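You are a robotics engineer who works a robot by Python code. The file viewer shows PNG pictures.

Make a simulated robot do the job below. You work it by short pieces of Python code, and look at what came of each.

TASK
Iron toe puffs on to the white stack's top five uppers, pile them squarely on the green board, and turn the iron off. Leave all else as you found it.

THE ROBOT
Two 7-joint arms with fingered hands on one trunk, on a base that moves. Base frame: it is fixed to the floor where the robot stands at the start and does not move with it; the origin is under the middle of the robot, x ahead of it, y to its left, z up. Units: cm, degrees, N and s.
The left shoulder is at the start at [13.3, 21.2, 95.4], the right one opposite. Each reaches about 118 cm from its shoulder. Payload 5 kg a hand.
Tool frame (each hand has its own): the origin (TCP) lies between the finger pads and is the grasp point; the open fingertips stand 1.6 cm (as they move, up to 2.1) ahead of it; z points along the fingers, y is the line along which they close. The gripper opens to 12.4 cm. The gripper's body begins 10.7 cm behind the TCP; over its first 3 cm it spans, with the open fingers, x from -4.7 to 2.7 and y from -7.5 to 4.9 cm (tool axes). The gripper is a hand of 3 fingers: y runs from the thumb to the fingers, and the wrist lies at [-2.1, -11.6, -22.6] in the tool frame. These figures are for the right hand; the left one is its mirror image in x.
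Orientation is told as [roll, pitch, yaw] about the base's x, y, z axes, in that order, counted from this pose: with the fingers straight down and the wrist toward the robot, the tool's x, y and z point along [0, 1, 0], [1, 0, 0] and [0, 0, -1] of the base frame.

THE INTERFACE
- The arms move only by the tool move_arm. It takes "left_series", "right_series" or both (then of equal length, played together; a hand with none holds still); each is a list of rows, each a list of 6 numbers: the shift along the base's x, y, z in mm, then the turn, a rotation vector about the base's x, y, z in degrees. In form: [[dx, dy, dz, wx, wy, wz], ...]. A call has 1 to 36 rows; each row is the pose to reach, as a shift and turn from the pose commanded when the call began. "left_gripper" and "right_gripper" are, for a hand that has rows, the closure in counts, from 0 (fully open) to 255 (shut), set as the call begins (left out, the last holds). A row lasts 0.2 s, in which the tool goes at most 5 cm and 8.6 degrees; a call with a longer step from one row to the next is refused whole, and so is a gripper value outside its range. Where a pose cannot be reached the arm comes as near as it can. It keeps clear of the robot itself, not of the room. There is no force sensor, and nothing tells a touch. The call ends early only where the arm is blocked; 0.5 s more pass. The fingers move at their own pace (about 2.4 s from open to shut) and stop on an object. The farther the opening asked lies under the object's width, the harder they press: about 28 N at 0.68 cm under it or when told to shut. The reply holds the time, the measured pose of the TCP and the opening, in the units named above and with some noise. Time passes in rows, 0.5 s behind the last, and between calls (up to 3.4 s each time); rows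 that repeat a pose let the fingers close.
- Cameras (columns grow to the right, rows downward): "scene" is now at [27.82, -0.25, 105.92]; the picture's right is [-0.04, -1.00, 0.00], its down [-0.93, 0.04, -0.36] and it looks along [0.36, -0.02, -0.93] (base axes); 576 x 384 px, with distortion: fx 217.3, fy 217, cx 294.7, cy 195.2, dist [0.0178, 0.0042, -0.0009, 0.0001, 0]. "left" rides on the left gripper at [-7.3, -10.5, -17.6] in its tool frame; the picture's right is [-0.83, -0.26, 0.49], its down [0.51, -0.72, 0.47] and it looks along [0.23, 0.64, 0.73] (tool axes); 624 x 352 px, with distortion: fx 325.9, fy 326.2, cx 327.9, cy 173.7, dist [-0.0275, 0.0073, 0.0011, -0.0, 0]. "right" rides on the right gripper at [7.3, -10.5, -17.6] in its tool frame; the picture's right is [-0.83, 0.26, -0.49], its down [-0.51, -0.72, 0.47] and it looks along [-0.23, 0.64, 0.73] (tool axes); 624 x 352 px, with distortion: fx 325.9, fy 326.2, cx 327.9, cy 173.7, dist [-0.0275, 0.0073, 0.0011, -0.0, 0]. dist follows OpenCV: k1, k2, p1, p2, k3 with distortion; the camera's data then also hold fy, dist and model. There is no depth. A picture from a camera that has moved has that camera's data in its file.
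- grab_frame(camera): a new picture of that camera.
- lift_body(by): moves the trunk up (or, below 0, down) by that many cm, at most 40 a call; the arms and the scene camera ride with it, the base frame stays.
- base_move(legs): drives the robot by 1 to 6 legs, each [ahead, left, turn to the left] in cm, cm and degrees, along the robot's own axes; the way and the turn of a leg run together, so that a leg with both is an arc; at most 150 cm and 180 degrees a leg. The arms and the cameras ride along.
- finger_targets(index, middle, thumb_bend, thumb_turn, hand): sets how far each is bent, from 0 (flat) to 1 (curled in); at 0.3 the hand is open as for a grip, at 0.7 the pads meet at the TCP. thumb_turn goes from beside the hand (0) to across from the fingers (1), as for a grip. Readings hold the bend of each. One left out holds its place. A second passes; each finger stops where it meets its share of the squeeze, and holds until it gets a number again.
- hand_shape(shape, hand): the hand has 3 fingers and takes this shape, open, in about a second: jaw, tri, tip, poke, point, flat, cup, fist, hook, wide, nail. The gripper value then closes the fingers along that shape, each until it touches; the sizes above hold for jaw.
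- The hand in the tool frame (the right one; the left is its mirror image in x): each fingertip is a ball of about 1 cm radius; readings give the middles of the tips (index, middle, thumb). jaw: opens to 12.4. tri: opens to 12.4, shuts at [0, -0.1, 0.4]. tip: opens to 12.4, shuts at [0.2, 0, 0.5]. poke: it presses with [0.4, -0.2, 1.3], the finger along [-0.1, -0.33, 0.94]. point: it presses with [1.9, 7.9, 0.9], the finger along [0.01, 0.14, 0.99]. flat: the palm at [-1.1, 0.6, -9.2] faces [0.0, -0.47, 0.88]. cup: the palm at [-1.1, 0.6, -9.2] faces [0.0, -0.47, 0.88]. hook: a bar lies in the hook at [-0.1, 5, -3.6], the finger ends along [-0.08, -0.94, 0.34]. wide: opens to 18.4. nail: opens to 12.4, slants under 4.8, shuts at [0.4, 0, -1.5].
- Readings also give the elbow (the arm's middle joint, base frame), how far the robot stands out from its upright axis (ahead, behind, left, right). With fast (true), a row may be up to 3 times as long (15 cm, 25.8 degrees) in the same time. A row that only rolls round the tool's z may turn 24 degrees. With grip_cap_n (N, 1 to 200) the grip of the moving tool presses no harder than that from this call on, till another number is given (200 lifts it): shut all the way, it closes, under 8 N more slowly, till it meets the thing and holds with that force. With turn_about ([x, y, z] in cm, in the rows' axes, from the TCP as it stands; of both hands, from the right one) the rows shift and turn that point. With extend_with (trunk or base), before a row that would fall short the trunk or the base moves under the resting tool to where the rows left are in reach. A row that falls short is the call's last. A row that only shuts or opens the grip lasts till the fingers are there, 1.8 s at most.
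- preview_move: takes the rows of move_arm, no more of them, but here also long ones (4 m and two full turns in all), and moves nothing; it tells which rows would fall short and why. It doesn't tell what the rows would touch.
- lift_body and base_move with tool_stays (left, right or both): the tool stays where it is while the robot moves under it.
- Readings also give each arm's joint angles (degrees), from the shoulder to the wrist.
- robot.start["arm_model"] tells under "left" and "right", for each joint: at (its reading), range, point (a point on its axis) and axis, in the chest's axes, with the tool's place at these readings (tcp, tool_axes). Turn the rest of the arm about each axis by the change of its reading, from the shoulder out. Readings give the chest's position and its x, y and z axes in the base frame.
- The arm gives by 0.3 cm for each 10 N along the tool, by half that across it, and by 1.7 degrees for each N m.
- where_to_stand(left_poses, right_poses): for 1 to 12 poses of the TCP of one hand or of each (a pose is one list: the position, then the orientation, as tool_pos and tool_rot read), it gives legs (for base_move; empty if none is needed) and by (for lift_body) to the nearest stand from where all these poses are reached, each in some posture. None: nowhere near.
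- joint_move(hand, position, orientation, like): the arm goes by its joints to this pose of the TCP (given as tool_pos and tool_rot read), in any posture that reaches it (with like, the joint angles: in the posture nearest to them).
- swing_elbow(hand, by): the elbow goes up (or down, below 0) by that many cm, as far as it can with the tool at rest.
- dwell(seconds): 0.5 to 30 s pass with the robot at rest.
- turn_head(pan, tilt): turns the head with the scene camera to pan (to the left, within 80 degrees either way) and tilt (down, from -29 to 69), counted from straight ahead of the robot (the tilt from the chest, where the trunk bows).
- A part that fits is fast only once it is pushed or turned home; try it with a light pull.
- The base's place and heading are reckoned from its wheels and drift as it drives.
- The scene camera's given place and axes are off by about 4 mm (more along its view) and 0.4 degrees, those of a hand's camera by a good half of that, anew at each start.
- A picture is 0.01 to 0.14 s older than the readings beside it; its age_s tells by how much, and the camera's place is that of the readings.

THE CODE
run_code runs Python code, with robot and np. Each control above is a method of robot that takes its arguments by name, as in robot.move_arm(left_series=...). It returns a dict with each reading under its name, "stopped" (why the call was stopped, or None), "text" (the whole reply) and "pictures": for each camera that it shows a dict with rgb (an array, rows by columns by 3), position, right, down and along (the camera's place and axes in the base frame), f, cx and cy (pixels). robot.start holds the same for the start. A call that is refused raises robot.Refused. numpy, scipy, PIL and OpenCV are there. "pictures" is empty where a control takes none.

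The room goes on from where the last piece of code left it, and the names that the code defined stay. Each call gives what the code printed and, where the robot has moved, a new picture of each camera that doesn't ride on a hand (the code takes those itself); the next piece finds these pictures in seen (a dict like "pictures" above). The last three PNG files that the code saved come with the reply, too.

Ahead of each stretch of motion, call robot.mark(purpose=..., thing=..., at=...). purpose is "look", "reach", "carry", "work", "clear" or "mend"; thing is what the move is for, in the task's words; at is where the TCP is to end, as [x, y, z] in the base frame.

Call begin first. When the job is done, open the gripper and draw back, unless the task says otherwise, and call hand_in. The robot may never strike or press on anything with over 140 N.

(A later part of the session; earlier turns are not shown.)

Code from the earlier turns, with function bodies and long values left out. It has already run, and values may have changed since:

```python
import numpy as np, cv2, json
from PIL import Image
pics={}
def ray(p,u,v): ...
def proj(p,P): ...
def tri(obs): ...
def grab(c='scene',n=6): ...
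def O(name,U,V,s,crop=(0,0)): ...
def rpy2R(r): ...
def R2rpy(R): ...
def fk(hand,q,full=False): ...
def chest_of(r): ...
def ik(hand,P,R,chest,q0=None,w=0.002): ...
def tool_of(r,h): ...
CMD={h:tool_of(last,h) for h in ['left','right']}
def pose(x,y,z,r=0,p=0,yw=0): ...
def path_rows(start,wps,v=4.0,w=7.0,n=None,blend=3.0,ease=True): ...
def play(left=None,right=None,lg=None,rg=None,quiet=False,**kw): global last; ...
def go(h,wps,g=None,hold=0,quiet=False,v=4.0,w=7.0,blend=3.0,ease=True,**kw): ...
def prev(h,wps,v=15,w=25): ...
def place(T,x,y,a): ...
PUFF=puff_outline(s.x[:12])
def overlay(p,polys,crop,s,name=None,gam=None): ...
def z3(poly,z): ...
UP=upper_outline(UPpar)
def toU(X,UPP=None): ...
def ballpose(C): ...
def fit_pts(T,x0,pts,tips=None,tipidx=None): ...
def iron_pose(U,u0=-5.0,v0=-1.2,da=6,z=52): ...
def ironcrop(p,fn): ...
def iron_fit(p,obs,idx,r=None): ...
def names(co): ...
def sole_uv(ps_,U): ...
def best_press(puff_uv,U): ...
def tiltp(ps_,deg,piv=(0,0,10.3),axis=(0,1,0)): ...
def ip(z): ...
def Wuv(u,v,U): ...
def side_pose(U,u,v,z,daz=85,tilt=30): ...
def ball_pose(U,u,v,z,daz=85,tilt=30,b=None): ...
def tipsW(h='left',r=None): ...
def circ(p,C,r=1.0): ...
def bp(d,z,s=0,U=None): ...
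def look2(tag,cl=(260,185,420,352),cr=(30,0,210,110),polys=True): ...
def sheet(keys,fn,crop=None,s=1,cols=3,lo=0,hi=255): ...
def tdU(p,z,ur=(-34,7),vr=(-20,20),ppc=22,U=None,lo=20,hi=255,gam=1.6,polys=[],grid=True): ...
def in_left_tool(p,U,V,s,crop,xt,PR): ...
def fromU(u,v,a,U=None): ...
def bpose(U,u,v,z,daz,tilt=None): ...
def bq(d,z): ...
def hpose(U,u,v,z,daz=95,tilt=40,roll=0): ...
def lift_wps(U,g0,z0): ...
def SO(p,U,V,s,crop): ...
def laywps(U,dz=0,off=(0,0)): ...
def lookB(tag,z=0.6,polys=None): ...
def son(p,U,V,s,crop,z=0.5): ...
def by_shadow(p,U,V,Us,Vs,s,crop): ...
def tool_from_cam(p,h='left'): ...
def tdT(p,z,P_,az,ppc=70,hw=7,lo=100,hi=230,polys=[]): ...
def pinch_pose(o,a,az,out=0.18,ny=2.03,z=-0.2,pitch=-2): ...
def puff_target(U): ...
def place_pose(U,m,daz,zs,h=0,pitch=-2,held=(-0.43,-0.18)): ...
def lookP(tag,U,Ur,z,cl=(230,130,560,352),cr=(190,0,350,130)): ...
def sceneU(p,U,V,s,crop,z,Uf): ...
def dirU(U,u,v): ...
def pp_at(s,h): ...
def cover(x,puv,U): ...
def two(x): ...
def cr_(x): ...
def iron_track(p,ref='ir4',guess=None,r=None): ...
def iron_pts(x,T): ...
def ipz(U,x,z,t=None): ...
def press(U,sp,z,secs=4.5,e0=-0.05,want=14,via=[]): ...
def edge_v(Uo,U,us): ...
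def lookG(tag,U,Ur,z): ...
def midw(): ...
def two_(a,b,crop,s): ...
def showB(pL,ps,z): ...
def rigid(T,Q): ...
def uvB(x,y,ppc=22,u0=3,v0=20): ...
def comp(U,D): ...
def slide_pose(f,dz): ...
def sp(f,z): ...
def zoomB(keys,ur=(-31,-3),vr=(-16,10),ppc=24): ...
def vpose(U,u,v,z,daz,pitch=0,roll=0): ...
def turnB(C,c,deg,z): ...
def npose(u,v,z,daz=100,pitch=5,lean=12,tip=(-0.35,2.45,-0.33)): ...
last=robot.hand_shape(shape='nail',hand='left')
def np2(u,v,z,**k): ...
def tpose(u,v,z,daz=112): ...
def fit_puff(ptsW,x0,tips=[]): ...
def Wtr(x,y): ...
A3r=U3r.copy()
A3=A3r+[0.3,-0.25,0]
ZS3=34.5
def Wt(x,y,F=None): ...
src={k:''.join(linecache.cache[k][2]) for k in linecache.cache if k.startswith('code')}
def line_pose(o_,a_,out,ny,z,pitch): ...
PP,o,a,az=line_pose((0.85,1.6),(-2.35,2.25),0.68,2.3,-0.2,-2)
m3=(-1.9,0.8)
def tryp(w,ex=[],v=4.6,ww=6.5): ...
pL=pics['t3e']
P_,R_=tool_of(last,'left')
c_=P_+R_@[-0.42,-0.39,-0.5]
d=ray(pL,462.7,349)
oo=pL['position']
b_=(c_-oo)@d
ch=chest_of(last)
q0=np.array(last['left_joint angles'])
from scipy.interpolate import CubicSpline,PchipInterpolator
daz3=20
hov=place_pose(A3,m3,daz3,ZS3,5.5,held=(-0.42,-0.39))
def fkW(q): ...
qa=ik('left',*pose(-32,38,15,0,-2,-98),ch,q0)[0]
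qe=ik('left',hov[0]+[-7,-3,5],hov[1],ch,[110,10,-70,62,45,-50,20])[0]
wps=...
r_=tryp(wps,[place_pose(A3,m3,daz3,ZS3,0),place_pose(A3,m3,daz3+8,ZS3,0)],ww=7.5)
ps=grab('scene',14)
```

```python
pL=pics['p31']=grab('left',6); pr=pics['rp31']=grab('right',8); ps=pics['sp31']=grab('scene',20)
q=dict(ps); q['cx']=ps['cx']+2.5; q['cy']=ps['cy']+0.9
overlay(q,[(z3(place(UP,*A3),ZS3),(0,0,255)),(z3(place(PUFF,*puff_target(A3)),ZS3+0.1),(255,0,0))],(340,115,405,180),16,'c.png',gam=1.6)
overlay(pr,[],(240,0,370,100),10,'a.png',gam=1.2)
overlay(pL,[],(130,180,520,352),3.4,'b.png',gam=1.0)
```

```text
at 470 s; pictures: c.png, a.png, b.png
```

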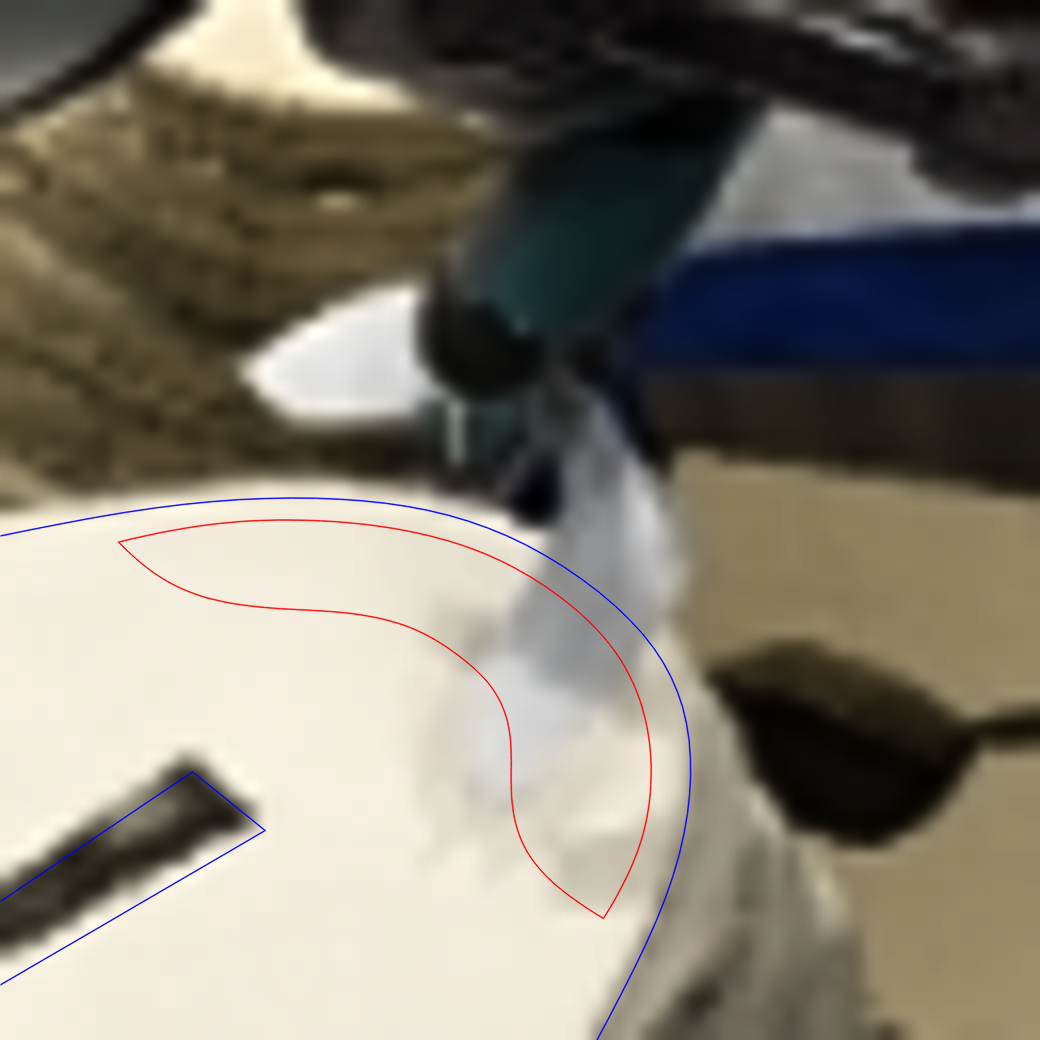

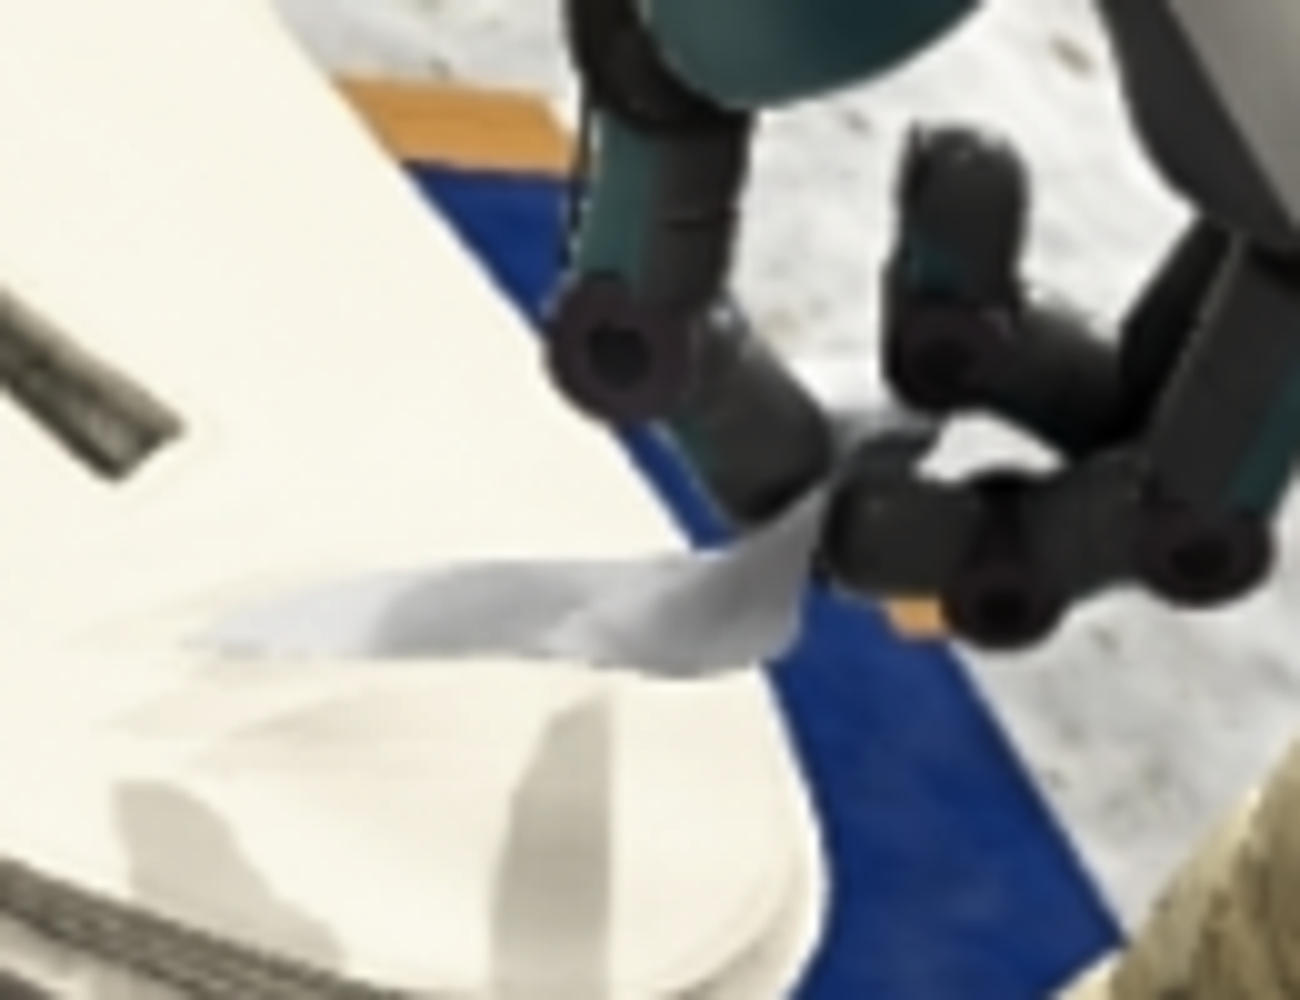

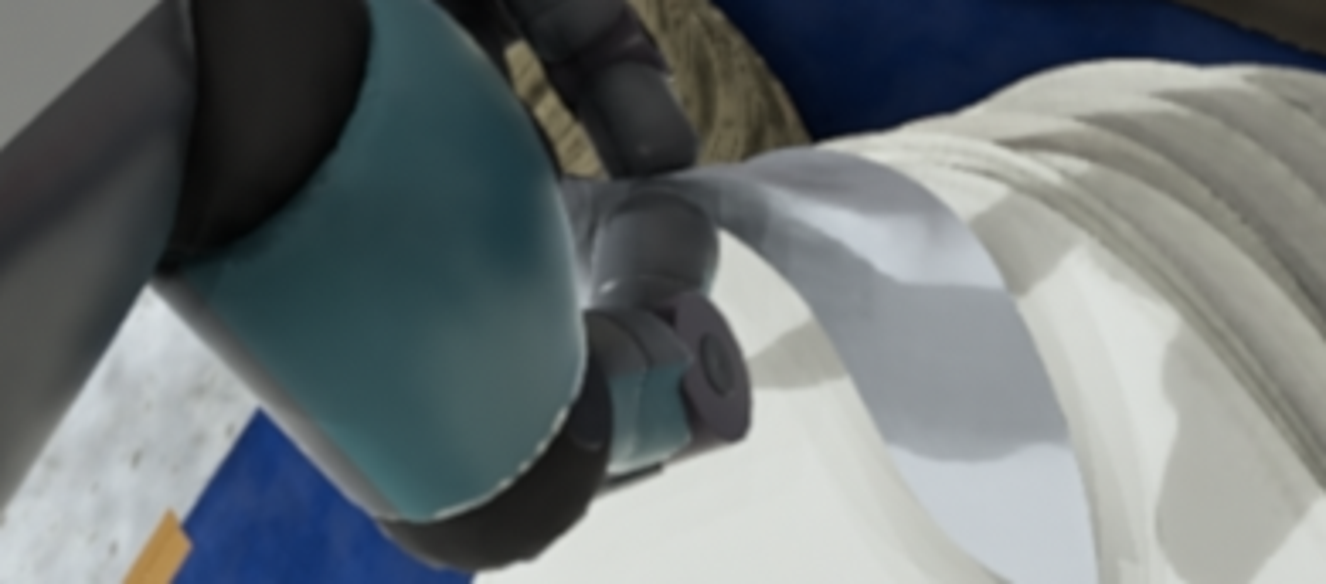

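```python
X,e=tri([SO(ps,505,805,16,(340,115)),O('rp31',185,648,10,(240,0))]); print('near tip',np.round(toU(X,A3r),2),e)
P_,R_=tool_of(last,'left'); c_=P_+R_@[-0.42,-0.39,-0.9]; print('pinch',np.round(toU(c_,A3),2),'dist',np.linalg.norm(X+[0.3,-0.25,0]-c_))
_,u,v=SO(ps,243,372,16,(340,115)); d=ray(ps,u,v); oo=ps['position']; b_=(c_-oo)@d
for L in (7.5,8.0,8.5):
    h2=L*L-(np.linalg.norm(c_-oo)**2-b_*b_); print(L,[np.round(toU(oo+d*(b_+s*np.sqrt(max(h2,0))),A3),1) for s in (-1,1)])
print('targets: near',(-8.17,-7.77),'far',(-8.17,7.77),'pinch',np.array(m3)+[-1,0])
print('slit by scene',np.round(toU(son(ps,190,755,16,(340,115),ZS3),A3),2),np.round(toU(son(ps,262,815,16,(340,115),ZS3),A3),2))
```

```text
near tip [-8.83 -5.28 36.29] [array([0. , 0.1]), array([ 0.3, -0.2])]
pinch [-2.77  0.92 40.41] dist 9.600255646856745
7.5 [array([-8.8,  5.1, 42. ]), array([-4.9,  7.8, 38.2])]
8.0 [array([-9.5,  4.6, 42.6]), array([-4.2,  8.3, 37.6])]
8.5 [array([-10.1,   4.2,  43.2]), array([-3.6,  8.7, 37. ])]
targets: near (-8.17, -7.77) far (-8.17, 7.77) pinch [-2.9  0.8]
slit by scene [-11.87   1.58  34.5 ] [-11.92  -0.8   34.5 ]
at 470 s; pictures: none, as the robot has not moved
```

```python
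Xf=np.r_[Wuv(-3.9,8.5,A3r),37.3]; print('far tip in right cam',(proj(pr,Xf)[0]-[240,0])*10)
er=tool_of(last,'left')[0]-CMD['left'][0]
daz3=40
def pq(du,dv,h,dz=None):
    P_,R_=place_pose(A3,m3,daz3 if dz is None else dz,ZS3,h,held=(-0.42,-0.39)); return P_+dirU(A3,du,dv)-er*[1,1,0.5],R_
print(prev('left',[pq(-1.7,0,4.5),pq(0,0,0.2)]))
go('left',[pq(-1.7,0,4.6)],v=1,w=4,hold=2)
pL=pics['p32']=grab('left',6); pr=pics['rp32']=grab('right',8); ps=pics['sp32']=grab('scene',20)
def showP(pL,pr,ps,U,Ur,z):
    q=dict(ps); q['cx']=ps['cx']+2.5; q['cy']=ps['cy']+0.9
    pl=lambda U_:[(z3(place(UP,*U_),z),(0,0,255)),(z3(place(PUFF,*puff_target(U_)),z+0.1),(255,0,0))]
    overlay(q,pl(U),(340,125,400,180),16,'c.png',gam=1.6); overlay(pr,pl(Ur),(235,15,345,105),10,'a.png',gam=1.4); overlay(pL,pl(U),(130,150,580,352),3,'b.png',gam=1.0)
showP(pL,pr,ps,A3,A3r,ZS3)
```

```text
far tip in right cam [830.23 446.81]
2 rows: every row is in reach
left [36.0, 118.18, 38.7] [0.0, -1.9, 77.7] w 0.0 q [135.0, -0.2, -116.9, 64.5, 56.5, -48.9, 80.0] cmd-err [-0.09  0.16 -0.17]
right [66.02, 98.99, 50.97] [-0.2, -0.1, 134.9] w 1.86 q [-34.7, 104.6, 68.9, 87.3, 121.7, -49.4, -52.0] cmd-err [ 0.02 -0.01 -0.03]
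t 471.8 base [8.23, 22.49, 85.6] chest [9.6, 37.67, 84.54] stopped None
at 472 s; pictures: scene, c.png, a.png, b.png
```

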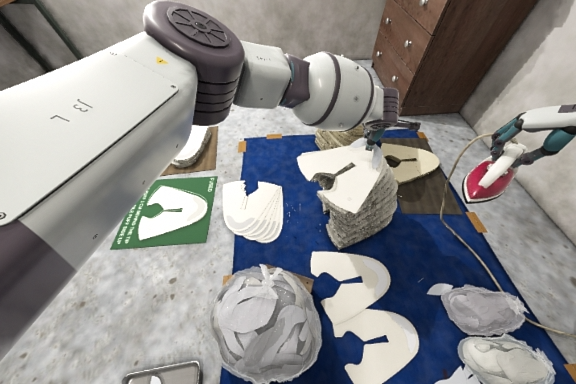

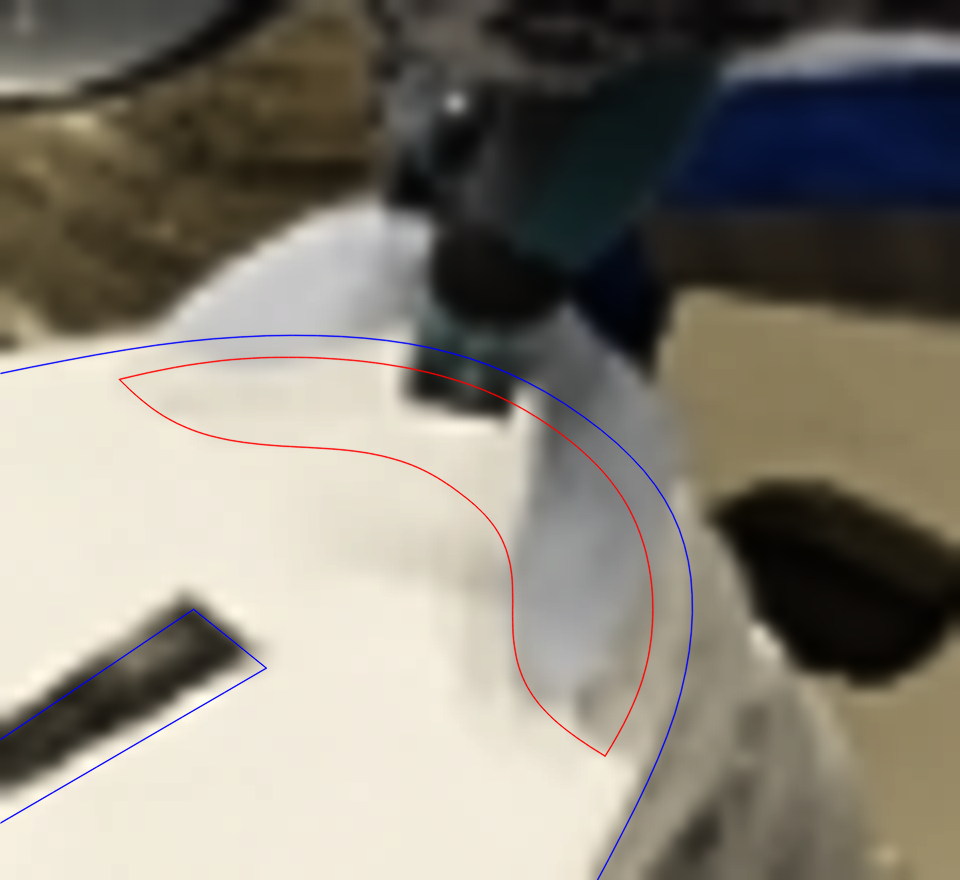

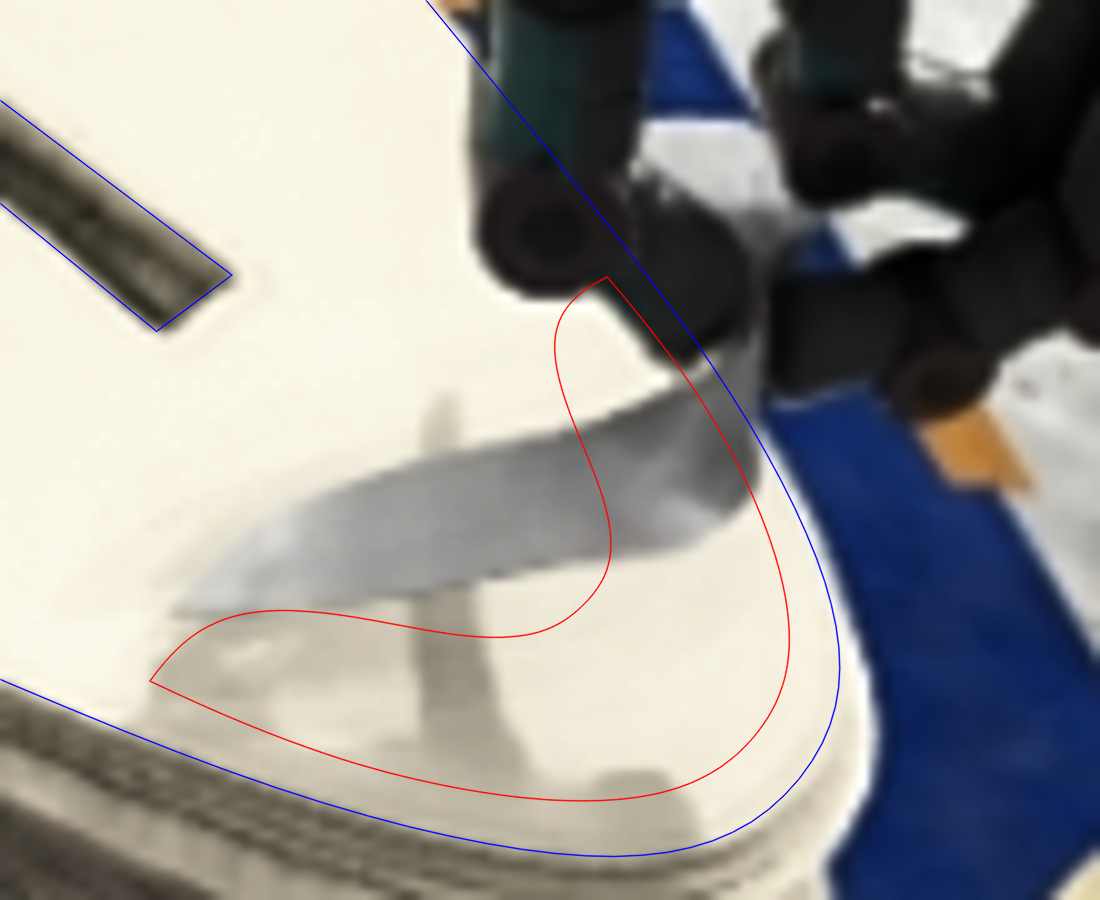

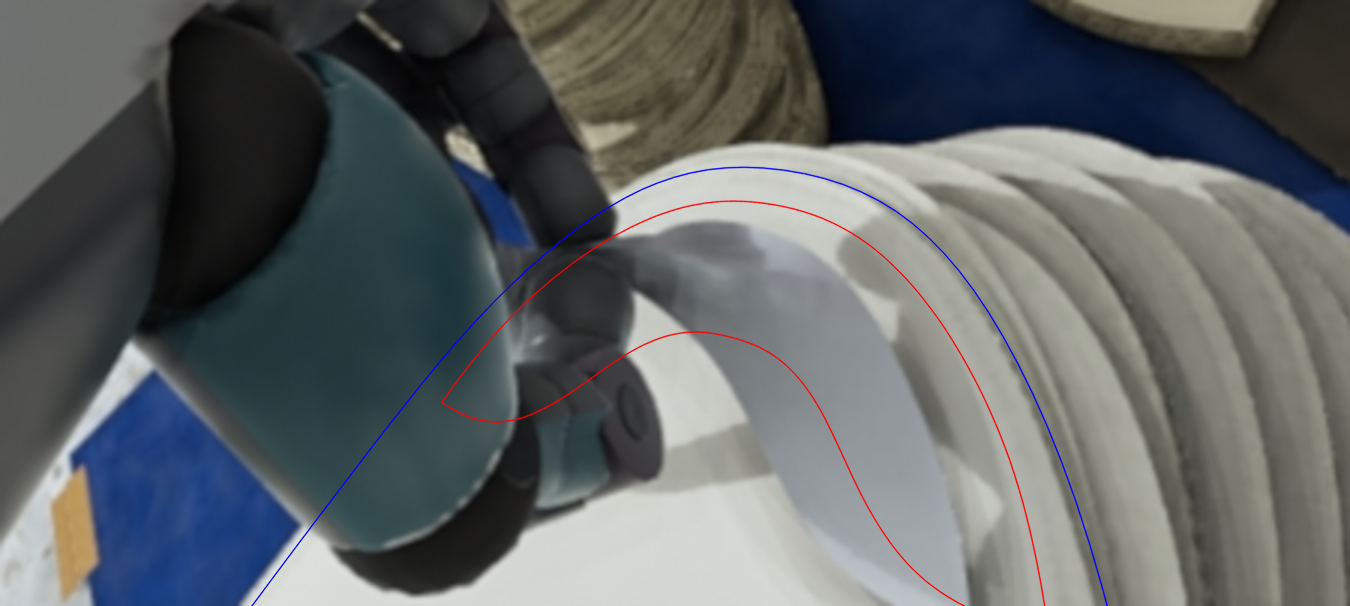

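```python
X,e=tri([SO(ps,570,718,16,(340,125)),O('rp32',168,612,10,(235,15))]); print('near tip',np.round(toU(X,A3r),2),e)
P_,R_=tool_of(last,'left'); c_=P_+R_@[-0.42,-0.39,-0.9]; print('pinch',np.round(toU(c_,A3),2))
_,u,v=SO(ps,143,357,16,(340,125)); d=ray(ps,u,v); oo=ps['position']; b_=(c_-oo)@d
for L in (7.5,8.0,8.5):
    h2=L*L-(np.linalg.norm(c_-oo)**2-b_*b_); print(L,np.round(toU(oo+d*(b_+np.sqrt(max(h2,0))),A3),1))
print('slit by scene',np.round(toU(son(ps,187,593,16,(340,125),ZS3),A3),2),np.round(toU(son(ps,265,652,16,(340,125),ZS3),A3),2))
```

```text
near tip [-8.52 -7.22 35.37] [array([ 0. , -0.1]), array([-0.1,  0.1])]
pinch [-4.73  0.85 39.59]
7.5 [-10.2   5.8  37.8]
8.0 [-8.5  7.  36.1]
8.5 [-7.8  7.5 35.3]
slit by scene [-11.96   1.62  34.5 ] [-11.87  -0.82  34.5 ]
at 472 s; pictures: none, as the robot has not moved
```

```python
go('left',[pq(-1.35,0,3.6),pq(-0.55,0,2.2),pq(0,0,0.4)],v=0.8,w=3,blend=0.5)
pics['p33']=grab('left',3); pics['rp33']=grab('right',4)
P_,R_=CMD['left']
robot.mark(purpose='clear',thing='toe puff 3',at=[float(v) for v in np.round(P_+[0,0,6],1)])
rows=[(P_,R_)]*2+path_rows((P_,R_),[(P_+[0,0,6],R_)],v=1.6)
play(left=rows,lg=182)
pL=pics['p34']=grab('left',6); pr=pics['rp34']=grab('right',8); ps=pics['sp34']=grab('scene',20)
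showP(pL,pr,ps,A3,A3r,ZS3)
```

```text
left [37.46, 119.18, 34.57] [0.0, -1.8, 77.6] w 0.0 q [126.6, -1.9, -108.8, 56.6, 50.3, -50.1, 73.9] cmd-err [ 0.02  0.13 -0.1 ]
right [66.01, 98.98, 50.99] [-0.2, -0.1, 134.9] w 1.86 q [-34.7, 104.6, 68.9, 87.3, 121.7, -49.4, -52.0] cmd-err [ 0.01 -0.02 -0.01]
t 474.1 base [8.23, 22.49, 85.6] chest [9.6, 37.65, 84.54] stopped None
left [37.42, 119.12, 40.54] [0.0, -2.0, 77.7] w 3.45 q [130.7, 0.0, -106.7, 61.4, 52.6, -53.9, 73.0] cmd-err [-0.02  0.07 -0.13]
right [66.02, 98.98, 50.97] [-0.2, -0.1, 134.9] w 1.86 q [-34.8, 104.6, 68.9, 87.3, 121.7, -49.4, -52.0] cmd-err [ 0.02 -0.02 -0.03]
t 476.7 base [8.23, 22.49, 85.6] chest [9.6, 37.66, 84.55] stopped None
at 477 s; pictures: scene, c.png, a.png, b.png
```

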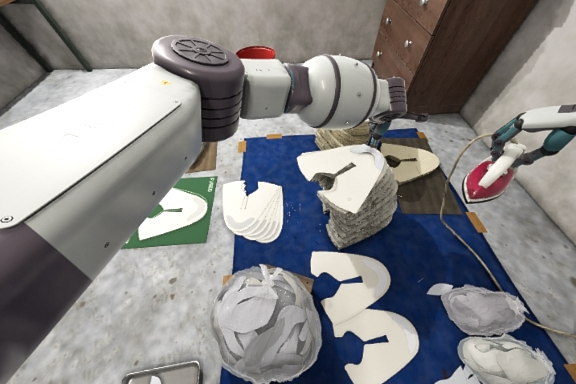

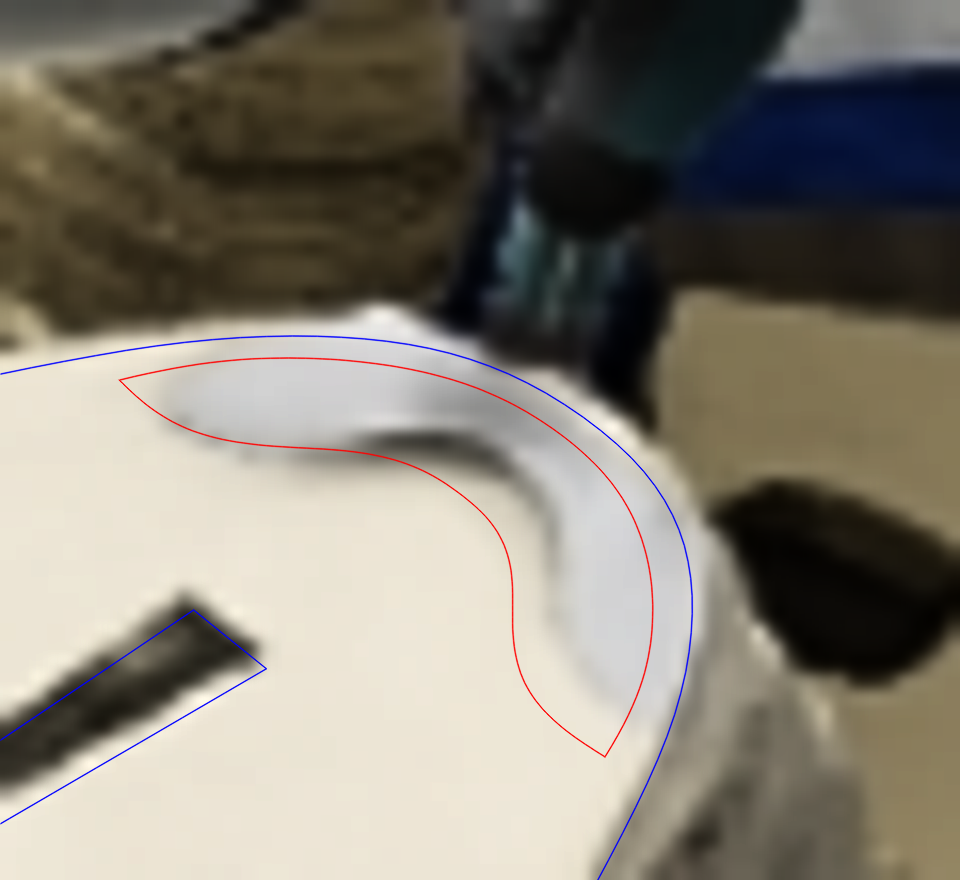

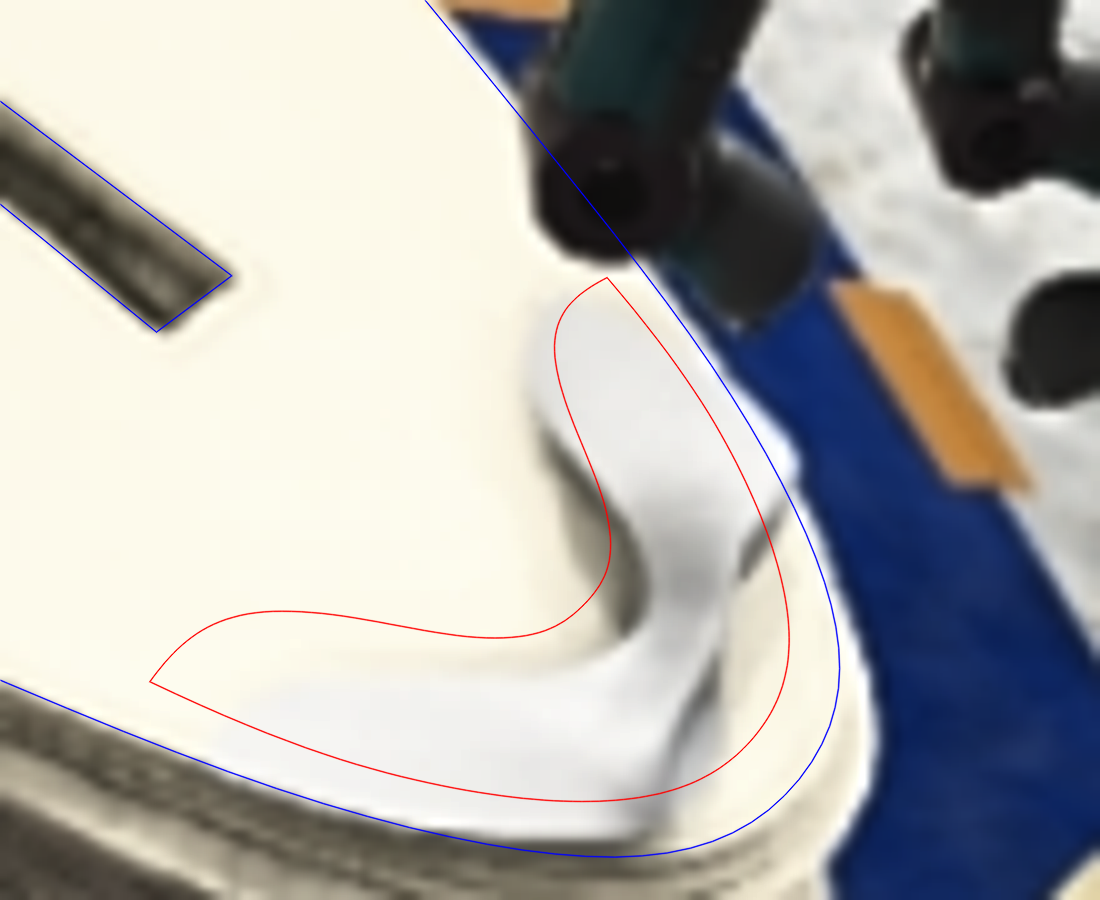

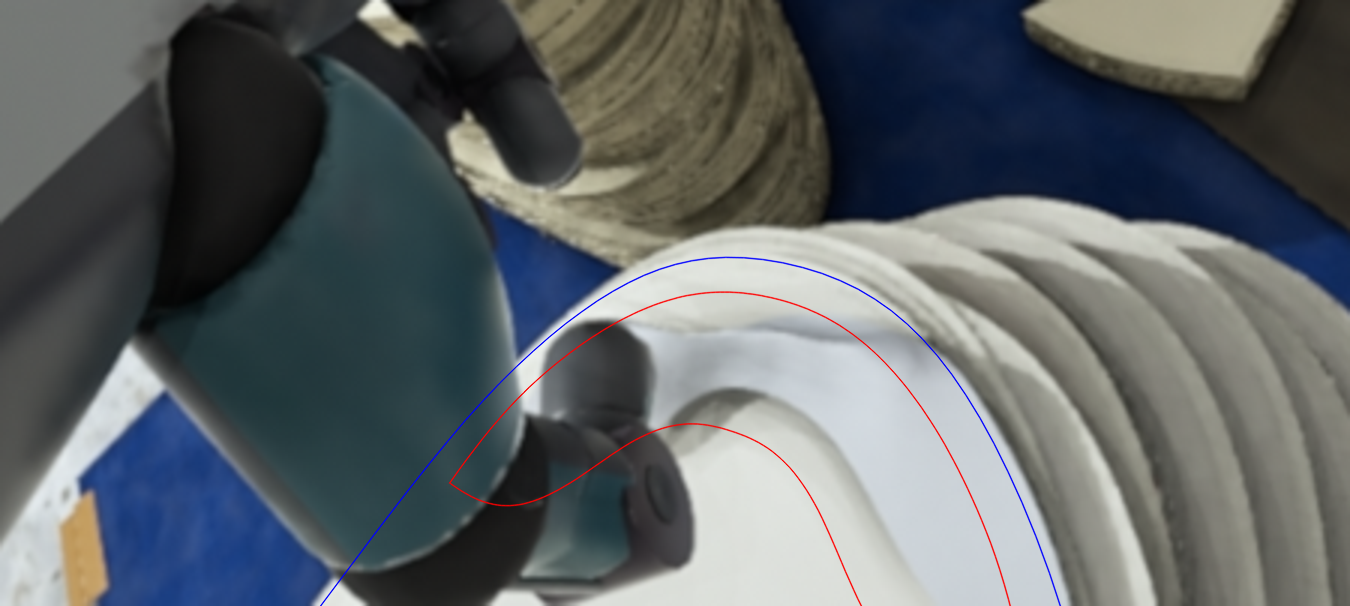

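```python
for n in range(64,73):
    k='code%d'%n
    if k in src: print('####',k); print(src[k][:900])
sheet(['l37','l38','l39','l40','l41','l42','l44','l45','l46','l47'],'a.png',(230,130,560,352),1.1,5,40,230)
pl3=[(place(UP,*A3),(0,0,255)),(place(PUFF,*puff_target(A3)),(255,0,0))]; pl3r=[(place(UP,*A3r),(0,0,255)),(place(PUFF,*puff_target(A3r)),(255,0,0))]
Image.fromarray(np.hstack([tdU(pics['p34'],ZS3+0.1,ur=(-11,3),vr=(-10,10),ppc=40,U=A3,polys=pl3,lo=60,hi=230),tdU(pics['rp34'],ZS3+0.1,ur=(-11,3),vr=(-10,10),ppc=40,U=A3r,polys=pl3r,lo=120,hi=255,gam=2.5)])).save('b.png')
print(toU(pics['p34']['position'],A3),toU(pics['rp34']['position'],A3r))
```

```text
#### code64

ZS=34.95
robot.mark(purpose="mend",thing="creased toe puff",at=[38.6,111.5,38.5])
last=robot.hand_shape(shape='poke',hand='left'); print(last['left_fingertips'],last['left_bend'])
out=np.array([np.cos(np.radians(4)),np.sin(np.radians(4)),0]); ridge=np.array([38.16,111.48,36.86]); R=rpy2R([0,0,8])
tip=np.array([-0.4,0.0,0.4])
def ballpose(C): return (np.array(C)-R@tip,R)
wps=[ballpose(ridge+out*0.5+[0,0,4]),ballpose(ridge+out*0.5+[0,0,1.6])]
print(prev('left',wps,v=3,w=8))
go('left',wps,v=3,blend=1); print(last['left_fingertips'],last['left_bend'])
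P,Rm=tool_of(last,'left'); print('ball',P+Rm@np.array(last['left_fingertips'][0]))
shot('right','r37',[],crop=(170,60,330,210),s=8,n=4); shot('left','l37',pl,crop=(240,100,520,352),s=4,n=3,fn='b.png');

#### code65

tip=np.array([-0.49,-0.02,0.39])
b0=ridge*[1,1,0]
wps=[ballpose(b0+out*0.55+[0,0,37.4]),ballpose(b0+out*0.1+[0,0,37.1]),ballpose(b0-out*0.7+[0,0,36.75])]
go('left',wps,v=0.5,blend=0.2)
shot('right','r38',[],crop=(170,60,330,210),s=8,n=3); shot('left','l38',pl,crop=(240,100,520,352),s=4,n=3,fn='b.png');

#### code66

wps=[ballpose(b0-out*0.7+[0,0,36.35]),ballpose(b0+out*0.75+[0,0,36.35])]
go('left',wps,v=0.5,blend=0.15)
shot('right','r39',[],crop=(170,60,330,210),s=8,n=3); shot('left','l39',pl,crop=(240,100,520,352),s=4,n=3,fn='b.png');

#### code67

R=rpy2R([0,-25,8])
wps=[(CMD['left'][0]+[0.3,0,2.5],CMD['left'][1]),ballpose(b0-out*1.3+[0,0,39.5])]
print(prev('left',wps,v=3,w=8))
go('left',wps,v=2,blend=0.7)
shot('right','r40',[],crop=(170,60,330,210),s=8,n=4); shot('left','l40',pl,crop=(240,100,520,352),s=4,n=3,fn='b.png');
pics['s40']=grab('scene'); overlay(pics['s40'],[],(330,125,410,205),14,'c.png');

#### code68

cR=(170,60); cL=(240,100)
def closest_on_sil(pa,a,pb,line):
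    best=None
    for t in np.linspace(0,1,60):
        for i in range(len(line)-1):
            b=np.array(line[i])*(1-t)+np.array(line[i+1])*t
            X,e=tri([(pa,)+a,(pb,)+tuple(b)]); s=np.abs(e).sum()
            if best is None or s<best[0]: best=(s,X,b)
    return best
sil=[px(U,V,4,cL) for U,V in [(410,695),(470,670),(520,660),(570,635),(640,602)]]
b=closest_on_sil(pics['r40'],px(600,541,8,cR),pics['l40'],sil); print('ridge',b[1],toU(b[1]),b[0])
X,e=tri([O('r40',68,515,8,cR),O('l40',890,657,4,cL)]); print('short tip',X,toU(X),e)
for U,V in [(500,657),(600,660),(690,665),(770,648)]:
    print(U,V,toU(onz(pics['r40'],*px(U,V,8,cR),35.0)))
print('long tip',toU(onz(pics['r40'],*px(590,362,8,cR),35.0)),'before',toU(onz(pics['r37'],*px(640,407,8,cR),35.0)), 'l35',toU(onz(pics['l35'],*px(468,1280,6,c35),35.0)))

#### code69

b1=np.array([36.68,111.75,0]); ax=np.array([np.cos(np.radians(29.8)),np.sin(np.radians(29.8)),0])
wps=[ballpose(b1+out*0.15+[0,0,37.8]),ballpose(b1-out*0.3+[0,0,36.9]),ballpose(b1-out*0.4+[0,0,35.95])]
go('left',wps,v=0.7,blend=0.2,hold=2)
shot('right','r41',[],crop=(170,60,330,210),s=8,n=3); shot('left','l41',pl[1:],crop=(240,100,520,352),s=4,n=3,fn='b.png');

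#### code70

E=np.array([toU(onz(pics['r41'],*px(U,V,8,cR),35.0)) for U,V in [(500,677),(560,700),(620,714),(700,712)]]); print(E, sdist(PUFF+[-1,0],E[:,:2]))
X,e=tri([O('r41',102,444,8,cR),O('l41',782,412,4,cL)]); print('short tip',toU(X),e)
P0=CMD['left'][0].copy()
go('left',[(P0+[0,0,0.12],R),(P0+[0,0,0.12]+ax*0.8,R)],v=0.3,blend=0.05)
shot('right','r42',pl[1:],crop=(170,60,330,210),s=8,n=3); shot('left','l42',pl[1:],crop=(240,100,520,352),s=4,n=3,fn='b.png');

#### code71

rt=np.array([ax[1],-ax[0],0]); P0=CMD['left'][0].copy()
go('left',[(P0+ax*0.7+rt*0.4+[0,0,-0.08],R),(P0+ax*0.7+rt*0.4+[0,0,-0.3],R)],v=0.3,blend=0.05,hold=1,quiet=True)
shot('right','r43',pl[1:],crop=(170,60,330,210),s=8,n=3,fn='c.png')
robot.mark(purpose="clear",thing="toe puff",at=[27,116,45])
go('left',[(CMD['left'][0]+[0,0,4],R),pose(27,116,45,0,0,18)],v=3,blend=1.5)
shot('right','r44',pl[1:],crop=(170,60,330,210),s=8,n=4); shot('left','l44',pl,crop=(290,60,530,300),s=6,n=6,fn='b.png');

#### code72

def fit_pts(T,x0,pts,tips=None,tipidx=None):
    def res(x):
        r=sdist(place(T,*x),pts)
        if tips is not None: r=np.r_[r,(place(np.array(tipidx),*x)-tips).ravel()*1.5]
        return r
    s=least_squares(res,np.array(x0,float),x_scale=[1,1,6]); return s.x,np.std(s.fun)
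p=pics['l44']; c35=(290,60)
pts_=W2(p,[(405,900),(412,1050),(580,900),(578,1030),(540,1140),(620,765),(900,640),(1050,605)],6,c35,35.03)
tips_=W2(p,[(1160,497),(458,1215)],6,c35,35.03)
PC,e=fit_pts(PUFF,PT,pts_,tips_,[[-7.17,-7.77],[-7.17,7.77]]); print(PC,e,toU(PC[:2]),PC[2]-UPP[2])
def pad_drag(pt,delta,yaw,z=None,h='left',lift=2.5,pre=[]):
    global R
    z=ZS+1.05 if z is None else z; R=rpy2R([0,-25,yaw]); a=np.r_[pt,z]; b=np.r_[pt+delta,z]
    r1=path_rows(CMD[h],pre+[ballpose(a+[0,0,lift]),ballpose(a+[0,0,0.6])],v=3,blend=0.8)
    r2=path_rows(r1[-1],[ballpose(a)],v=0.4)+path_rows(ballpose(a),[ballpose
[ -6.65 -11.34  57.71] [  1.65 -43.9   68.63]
at 477 s; pictures: a.png, b.png
```

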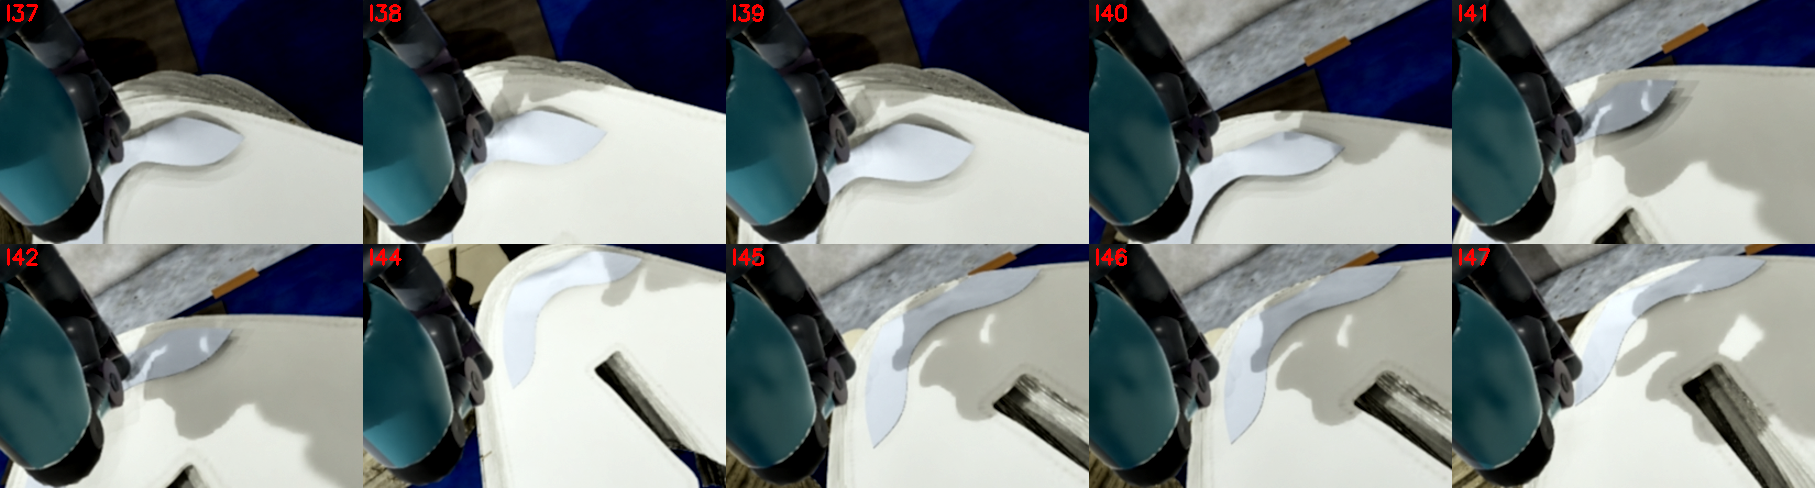

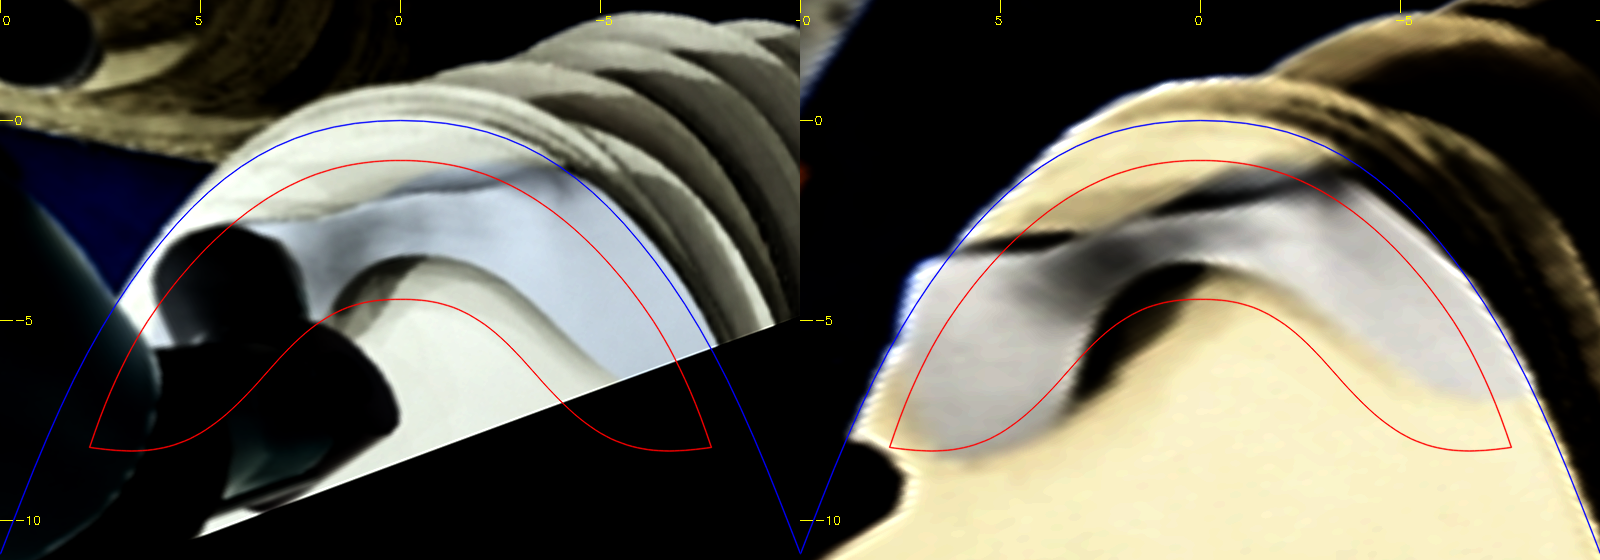

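```python
X,e=tri([SO(ps,380,305,16,(340,125)),O('rp34',800,462,10,(235,15))]); print('far peak',np.round(toU(X,A3r),2),e)
X,e=tri([O('p34',925,340,3,(130,150)),O('rp34',650,832,10,(235,15))]); print('near peak',np.round(toU(X,A3r),2),e)
X,e=tri([O('p34',735,388,3,(130,150)),O('rp34',645,612,10,(235,15))]); print('inner apex',np.round(toU(X,A3r),2),e)
print(src['code73'][:1200] if 'code73' in src else ''); print(src['code74'][:900] if 'code74' in src else '')
sheet(['r37','r39','r40','r41','r42','r43','r44'],'a.png',(190,80,310,190),3.8,4,60,255)
```

```text
far peak [-3.16  4.   36.67] [array([-0. ,  0.1]), array([ 0.2, -0.1])]
near peak [-1.26 -4.74 35.57] [array([-0.2, -1.2]), array([-0.5, -0.1])]
inner apex [-3.51 -0.75 35.77] [array([-0. , -0.4]), array([-0.2, -0. ])]
    play(**{h:r
at 477 s; pictures: a.png
```

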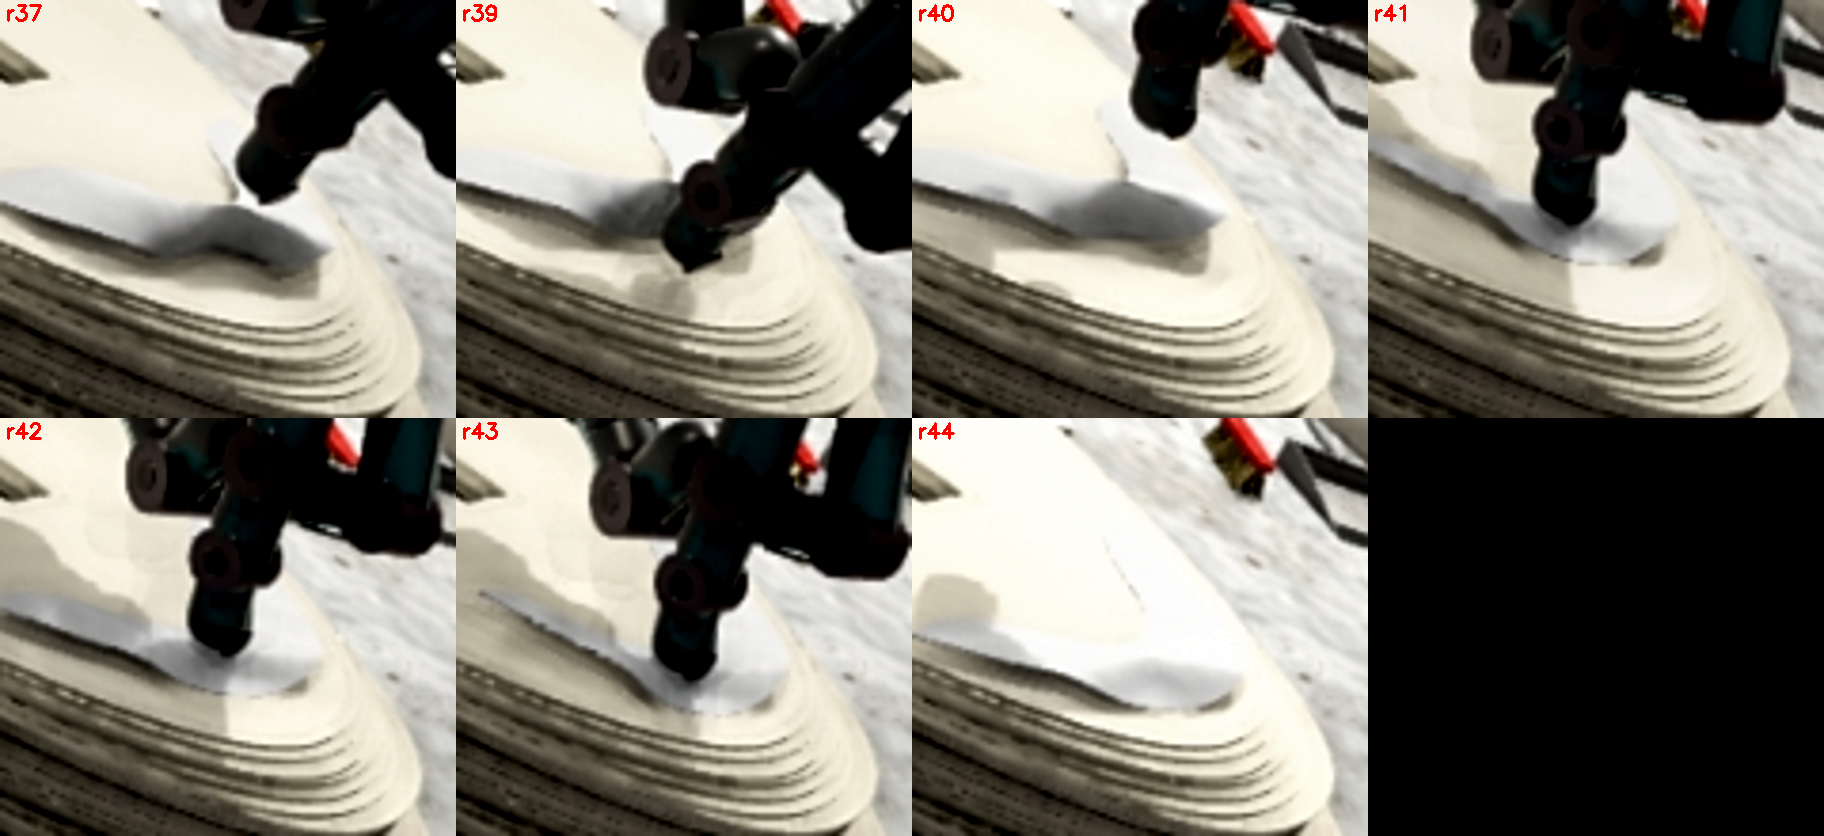

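```python
TIPP=np.array([-0.49,-0.02,0.39])
def padp(u,v,z,daz=13,pitch=-25,U=None):
    U=A3 if U is None else U; R_=rpy2R([0,pitch,U[2]+daz]); return np.r_[Wuv(u,v,U),z]-R_@TIPP-er*[1,1,0.5],R_
w0=[padp(-2.2,0.9,39.6)]; w1=[padp(-2.4,0.85,37.75),padp(-2.8,0.75,37.15),padp(-3.35,0.65,36.35),padp(-3.6,0.6,35.55)]
print(prev('left',w0+w1))
robot.mark(purpose='mend',thing='creased toe puff 3 (smooth it flat)',at=[float(v) for v in np.round(w1[-1][0],1)])
last=robot.hand_shape(shape='poke',hand='left')
rows=path_rows(CMD['left'],w0,v=2,w=7); rows+=path_rows(rows[-1],w1,v=0.6,blend=0.2)
play(left=rows+[rows[-1]]); print(last['left_fingertips'],np.round(toU(tipsW()[0],A3),2))
pL=pics['p35']=grab('left',4); pr=pics['rp35']=grab('right',8); ps=pics['sp35']=grab('scene',14)
showP(pL,pr,ps,A3,A3r,ZS3)
```

```text
2 rows: every row is in reach
left [36.84, 118.22, 35.79] [-0.3, -24.9, 50.6] w 0.0 q [120.4, 11.8, -103.8, 71.9, 8.6, -27.4, 82.6] cmd-err [-0.02  0.04 -0.2 ]
right [66.02, 98.98, 50.98] [-0.2, -0.1, 134.9] w 1.86 q [-34.8, 104.7, 68.9, 87.3, 121.8, -49.3, -52.0] cmd-err [ 0.02 -0.02 -0.02]
t 482.0 base [8.23, 22.49, 85.6] chest [9.52, 37.64, 84.66] stopped None
[[-0.48, 0.02, 0.39], [1.25, -0.44, -5.65], [-0.85, -0.47, -5.04]] [-3.71  0.53 35.45]
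at 482 s; pictures: scene, c.png, a.png, b.png
```

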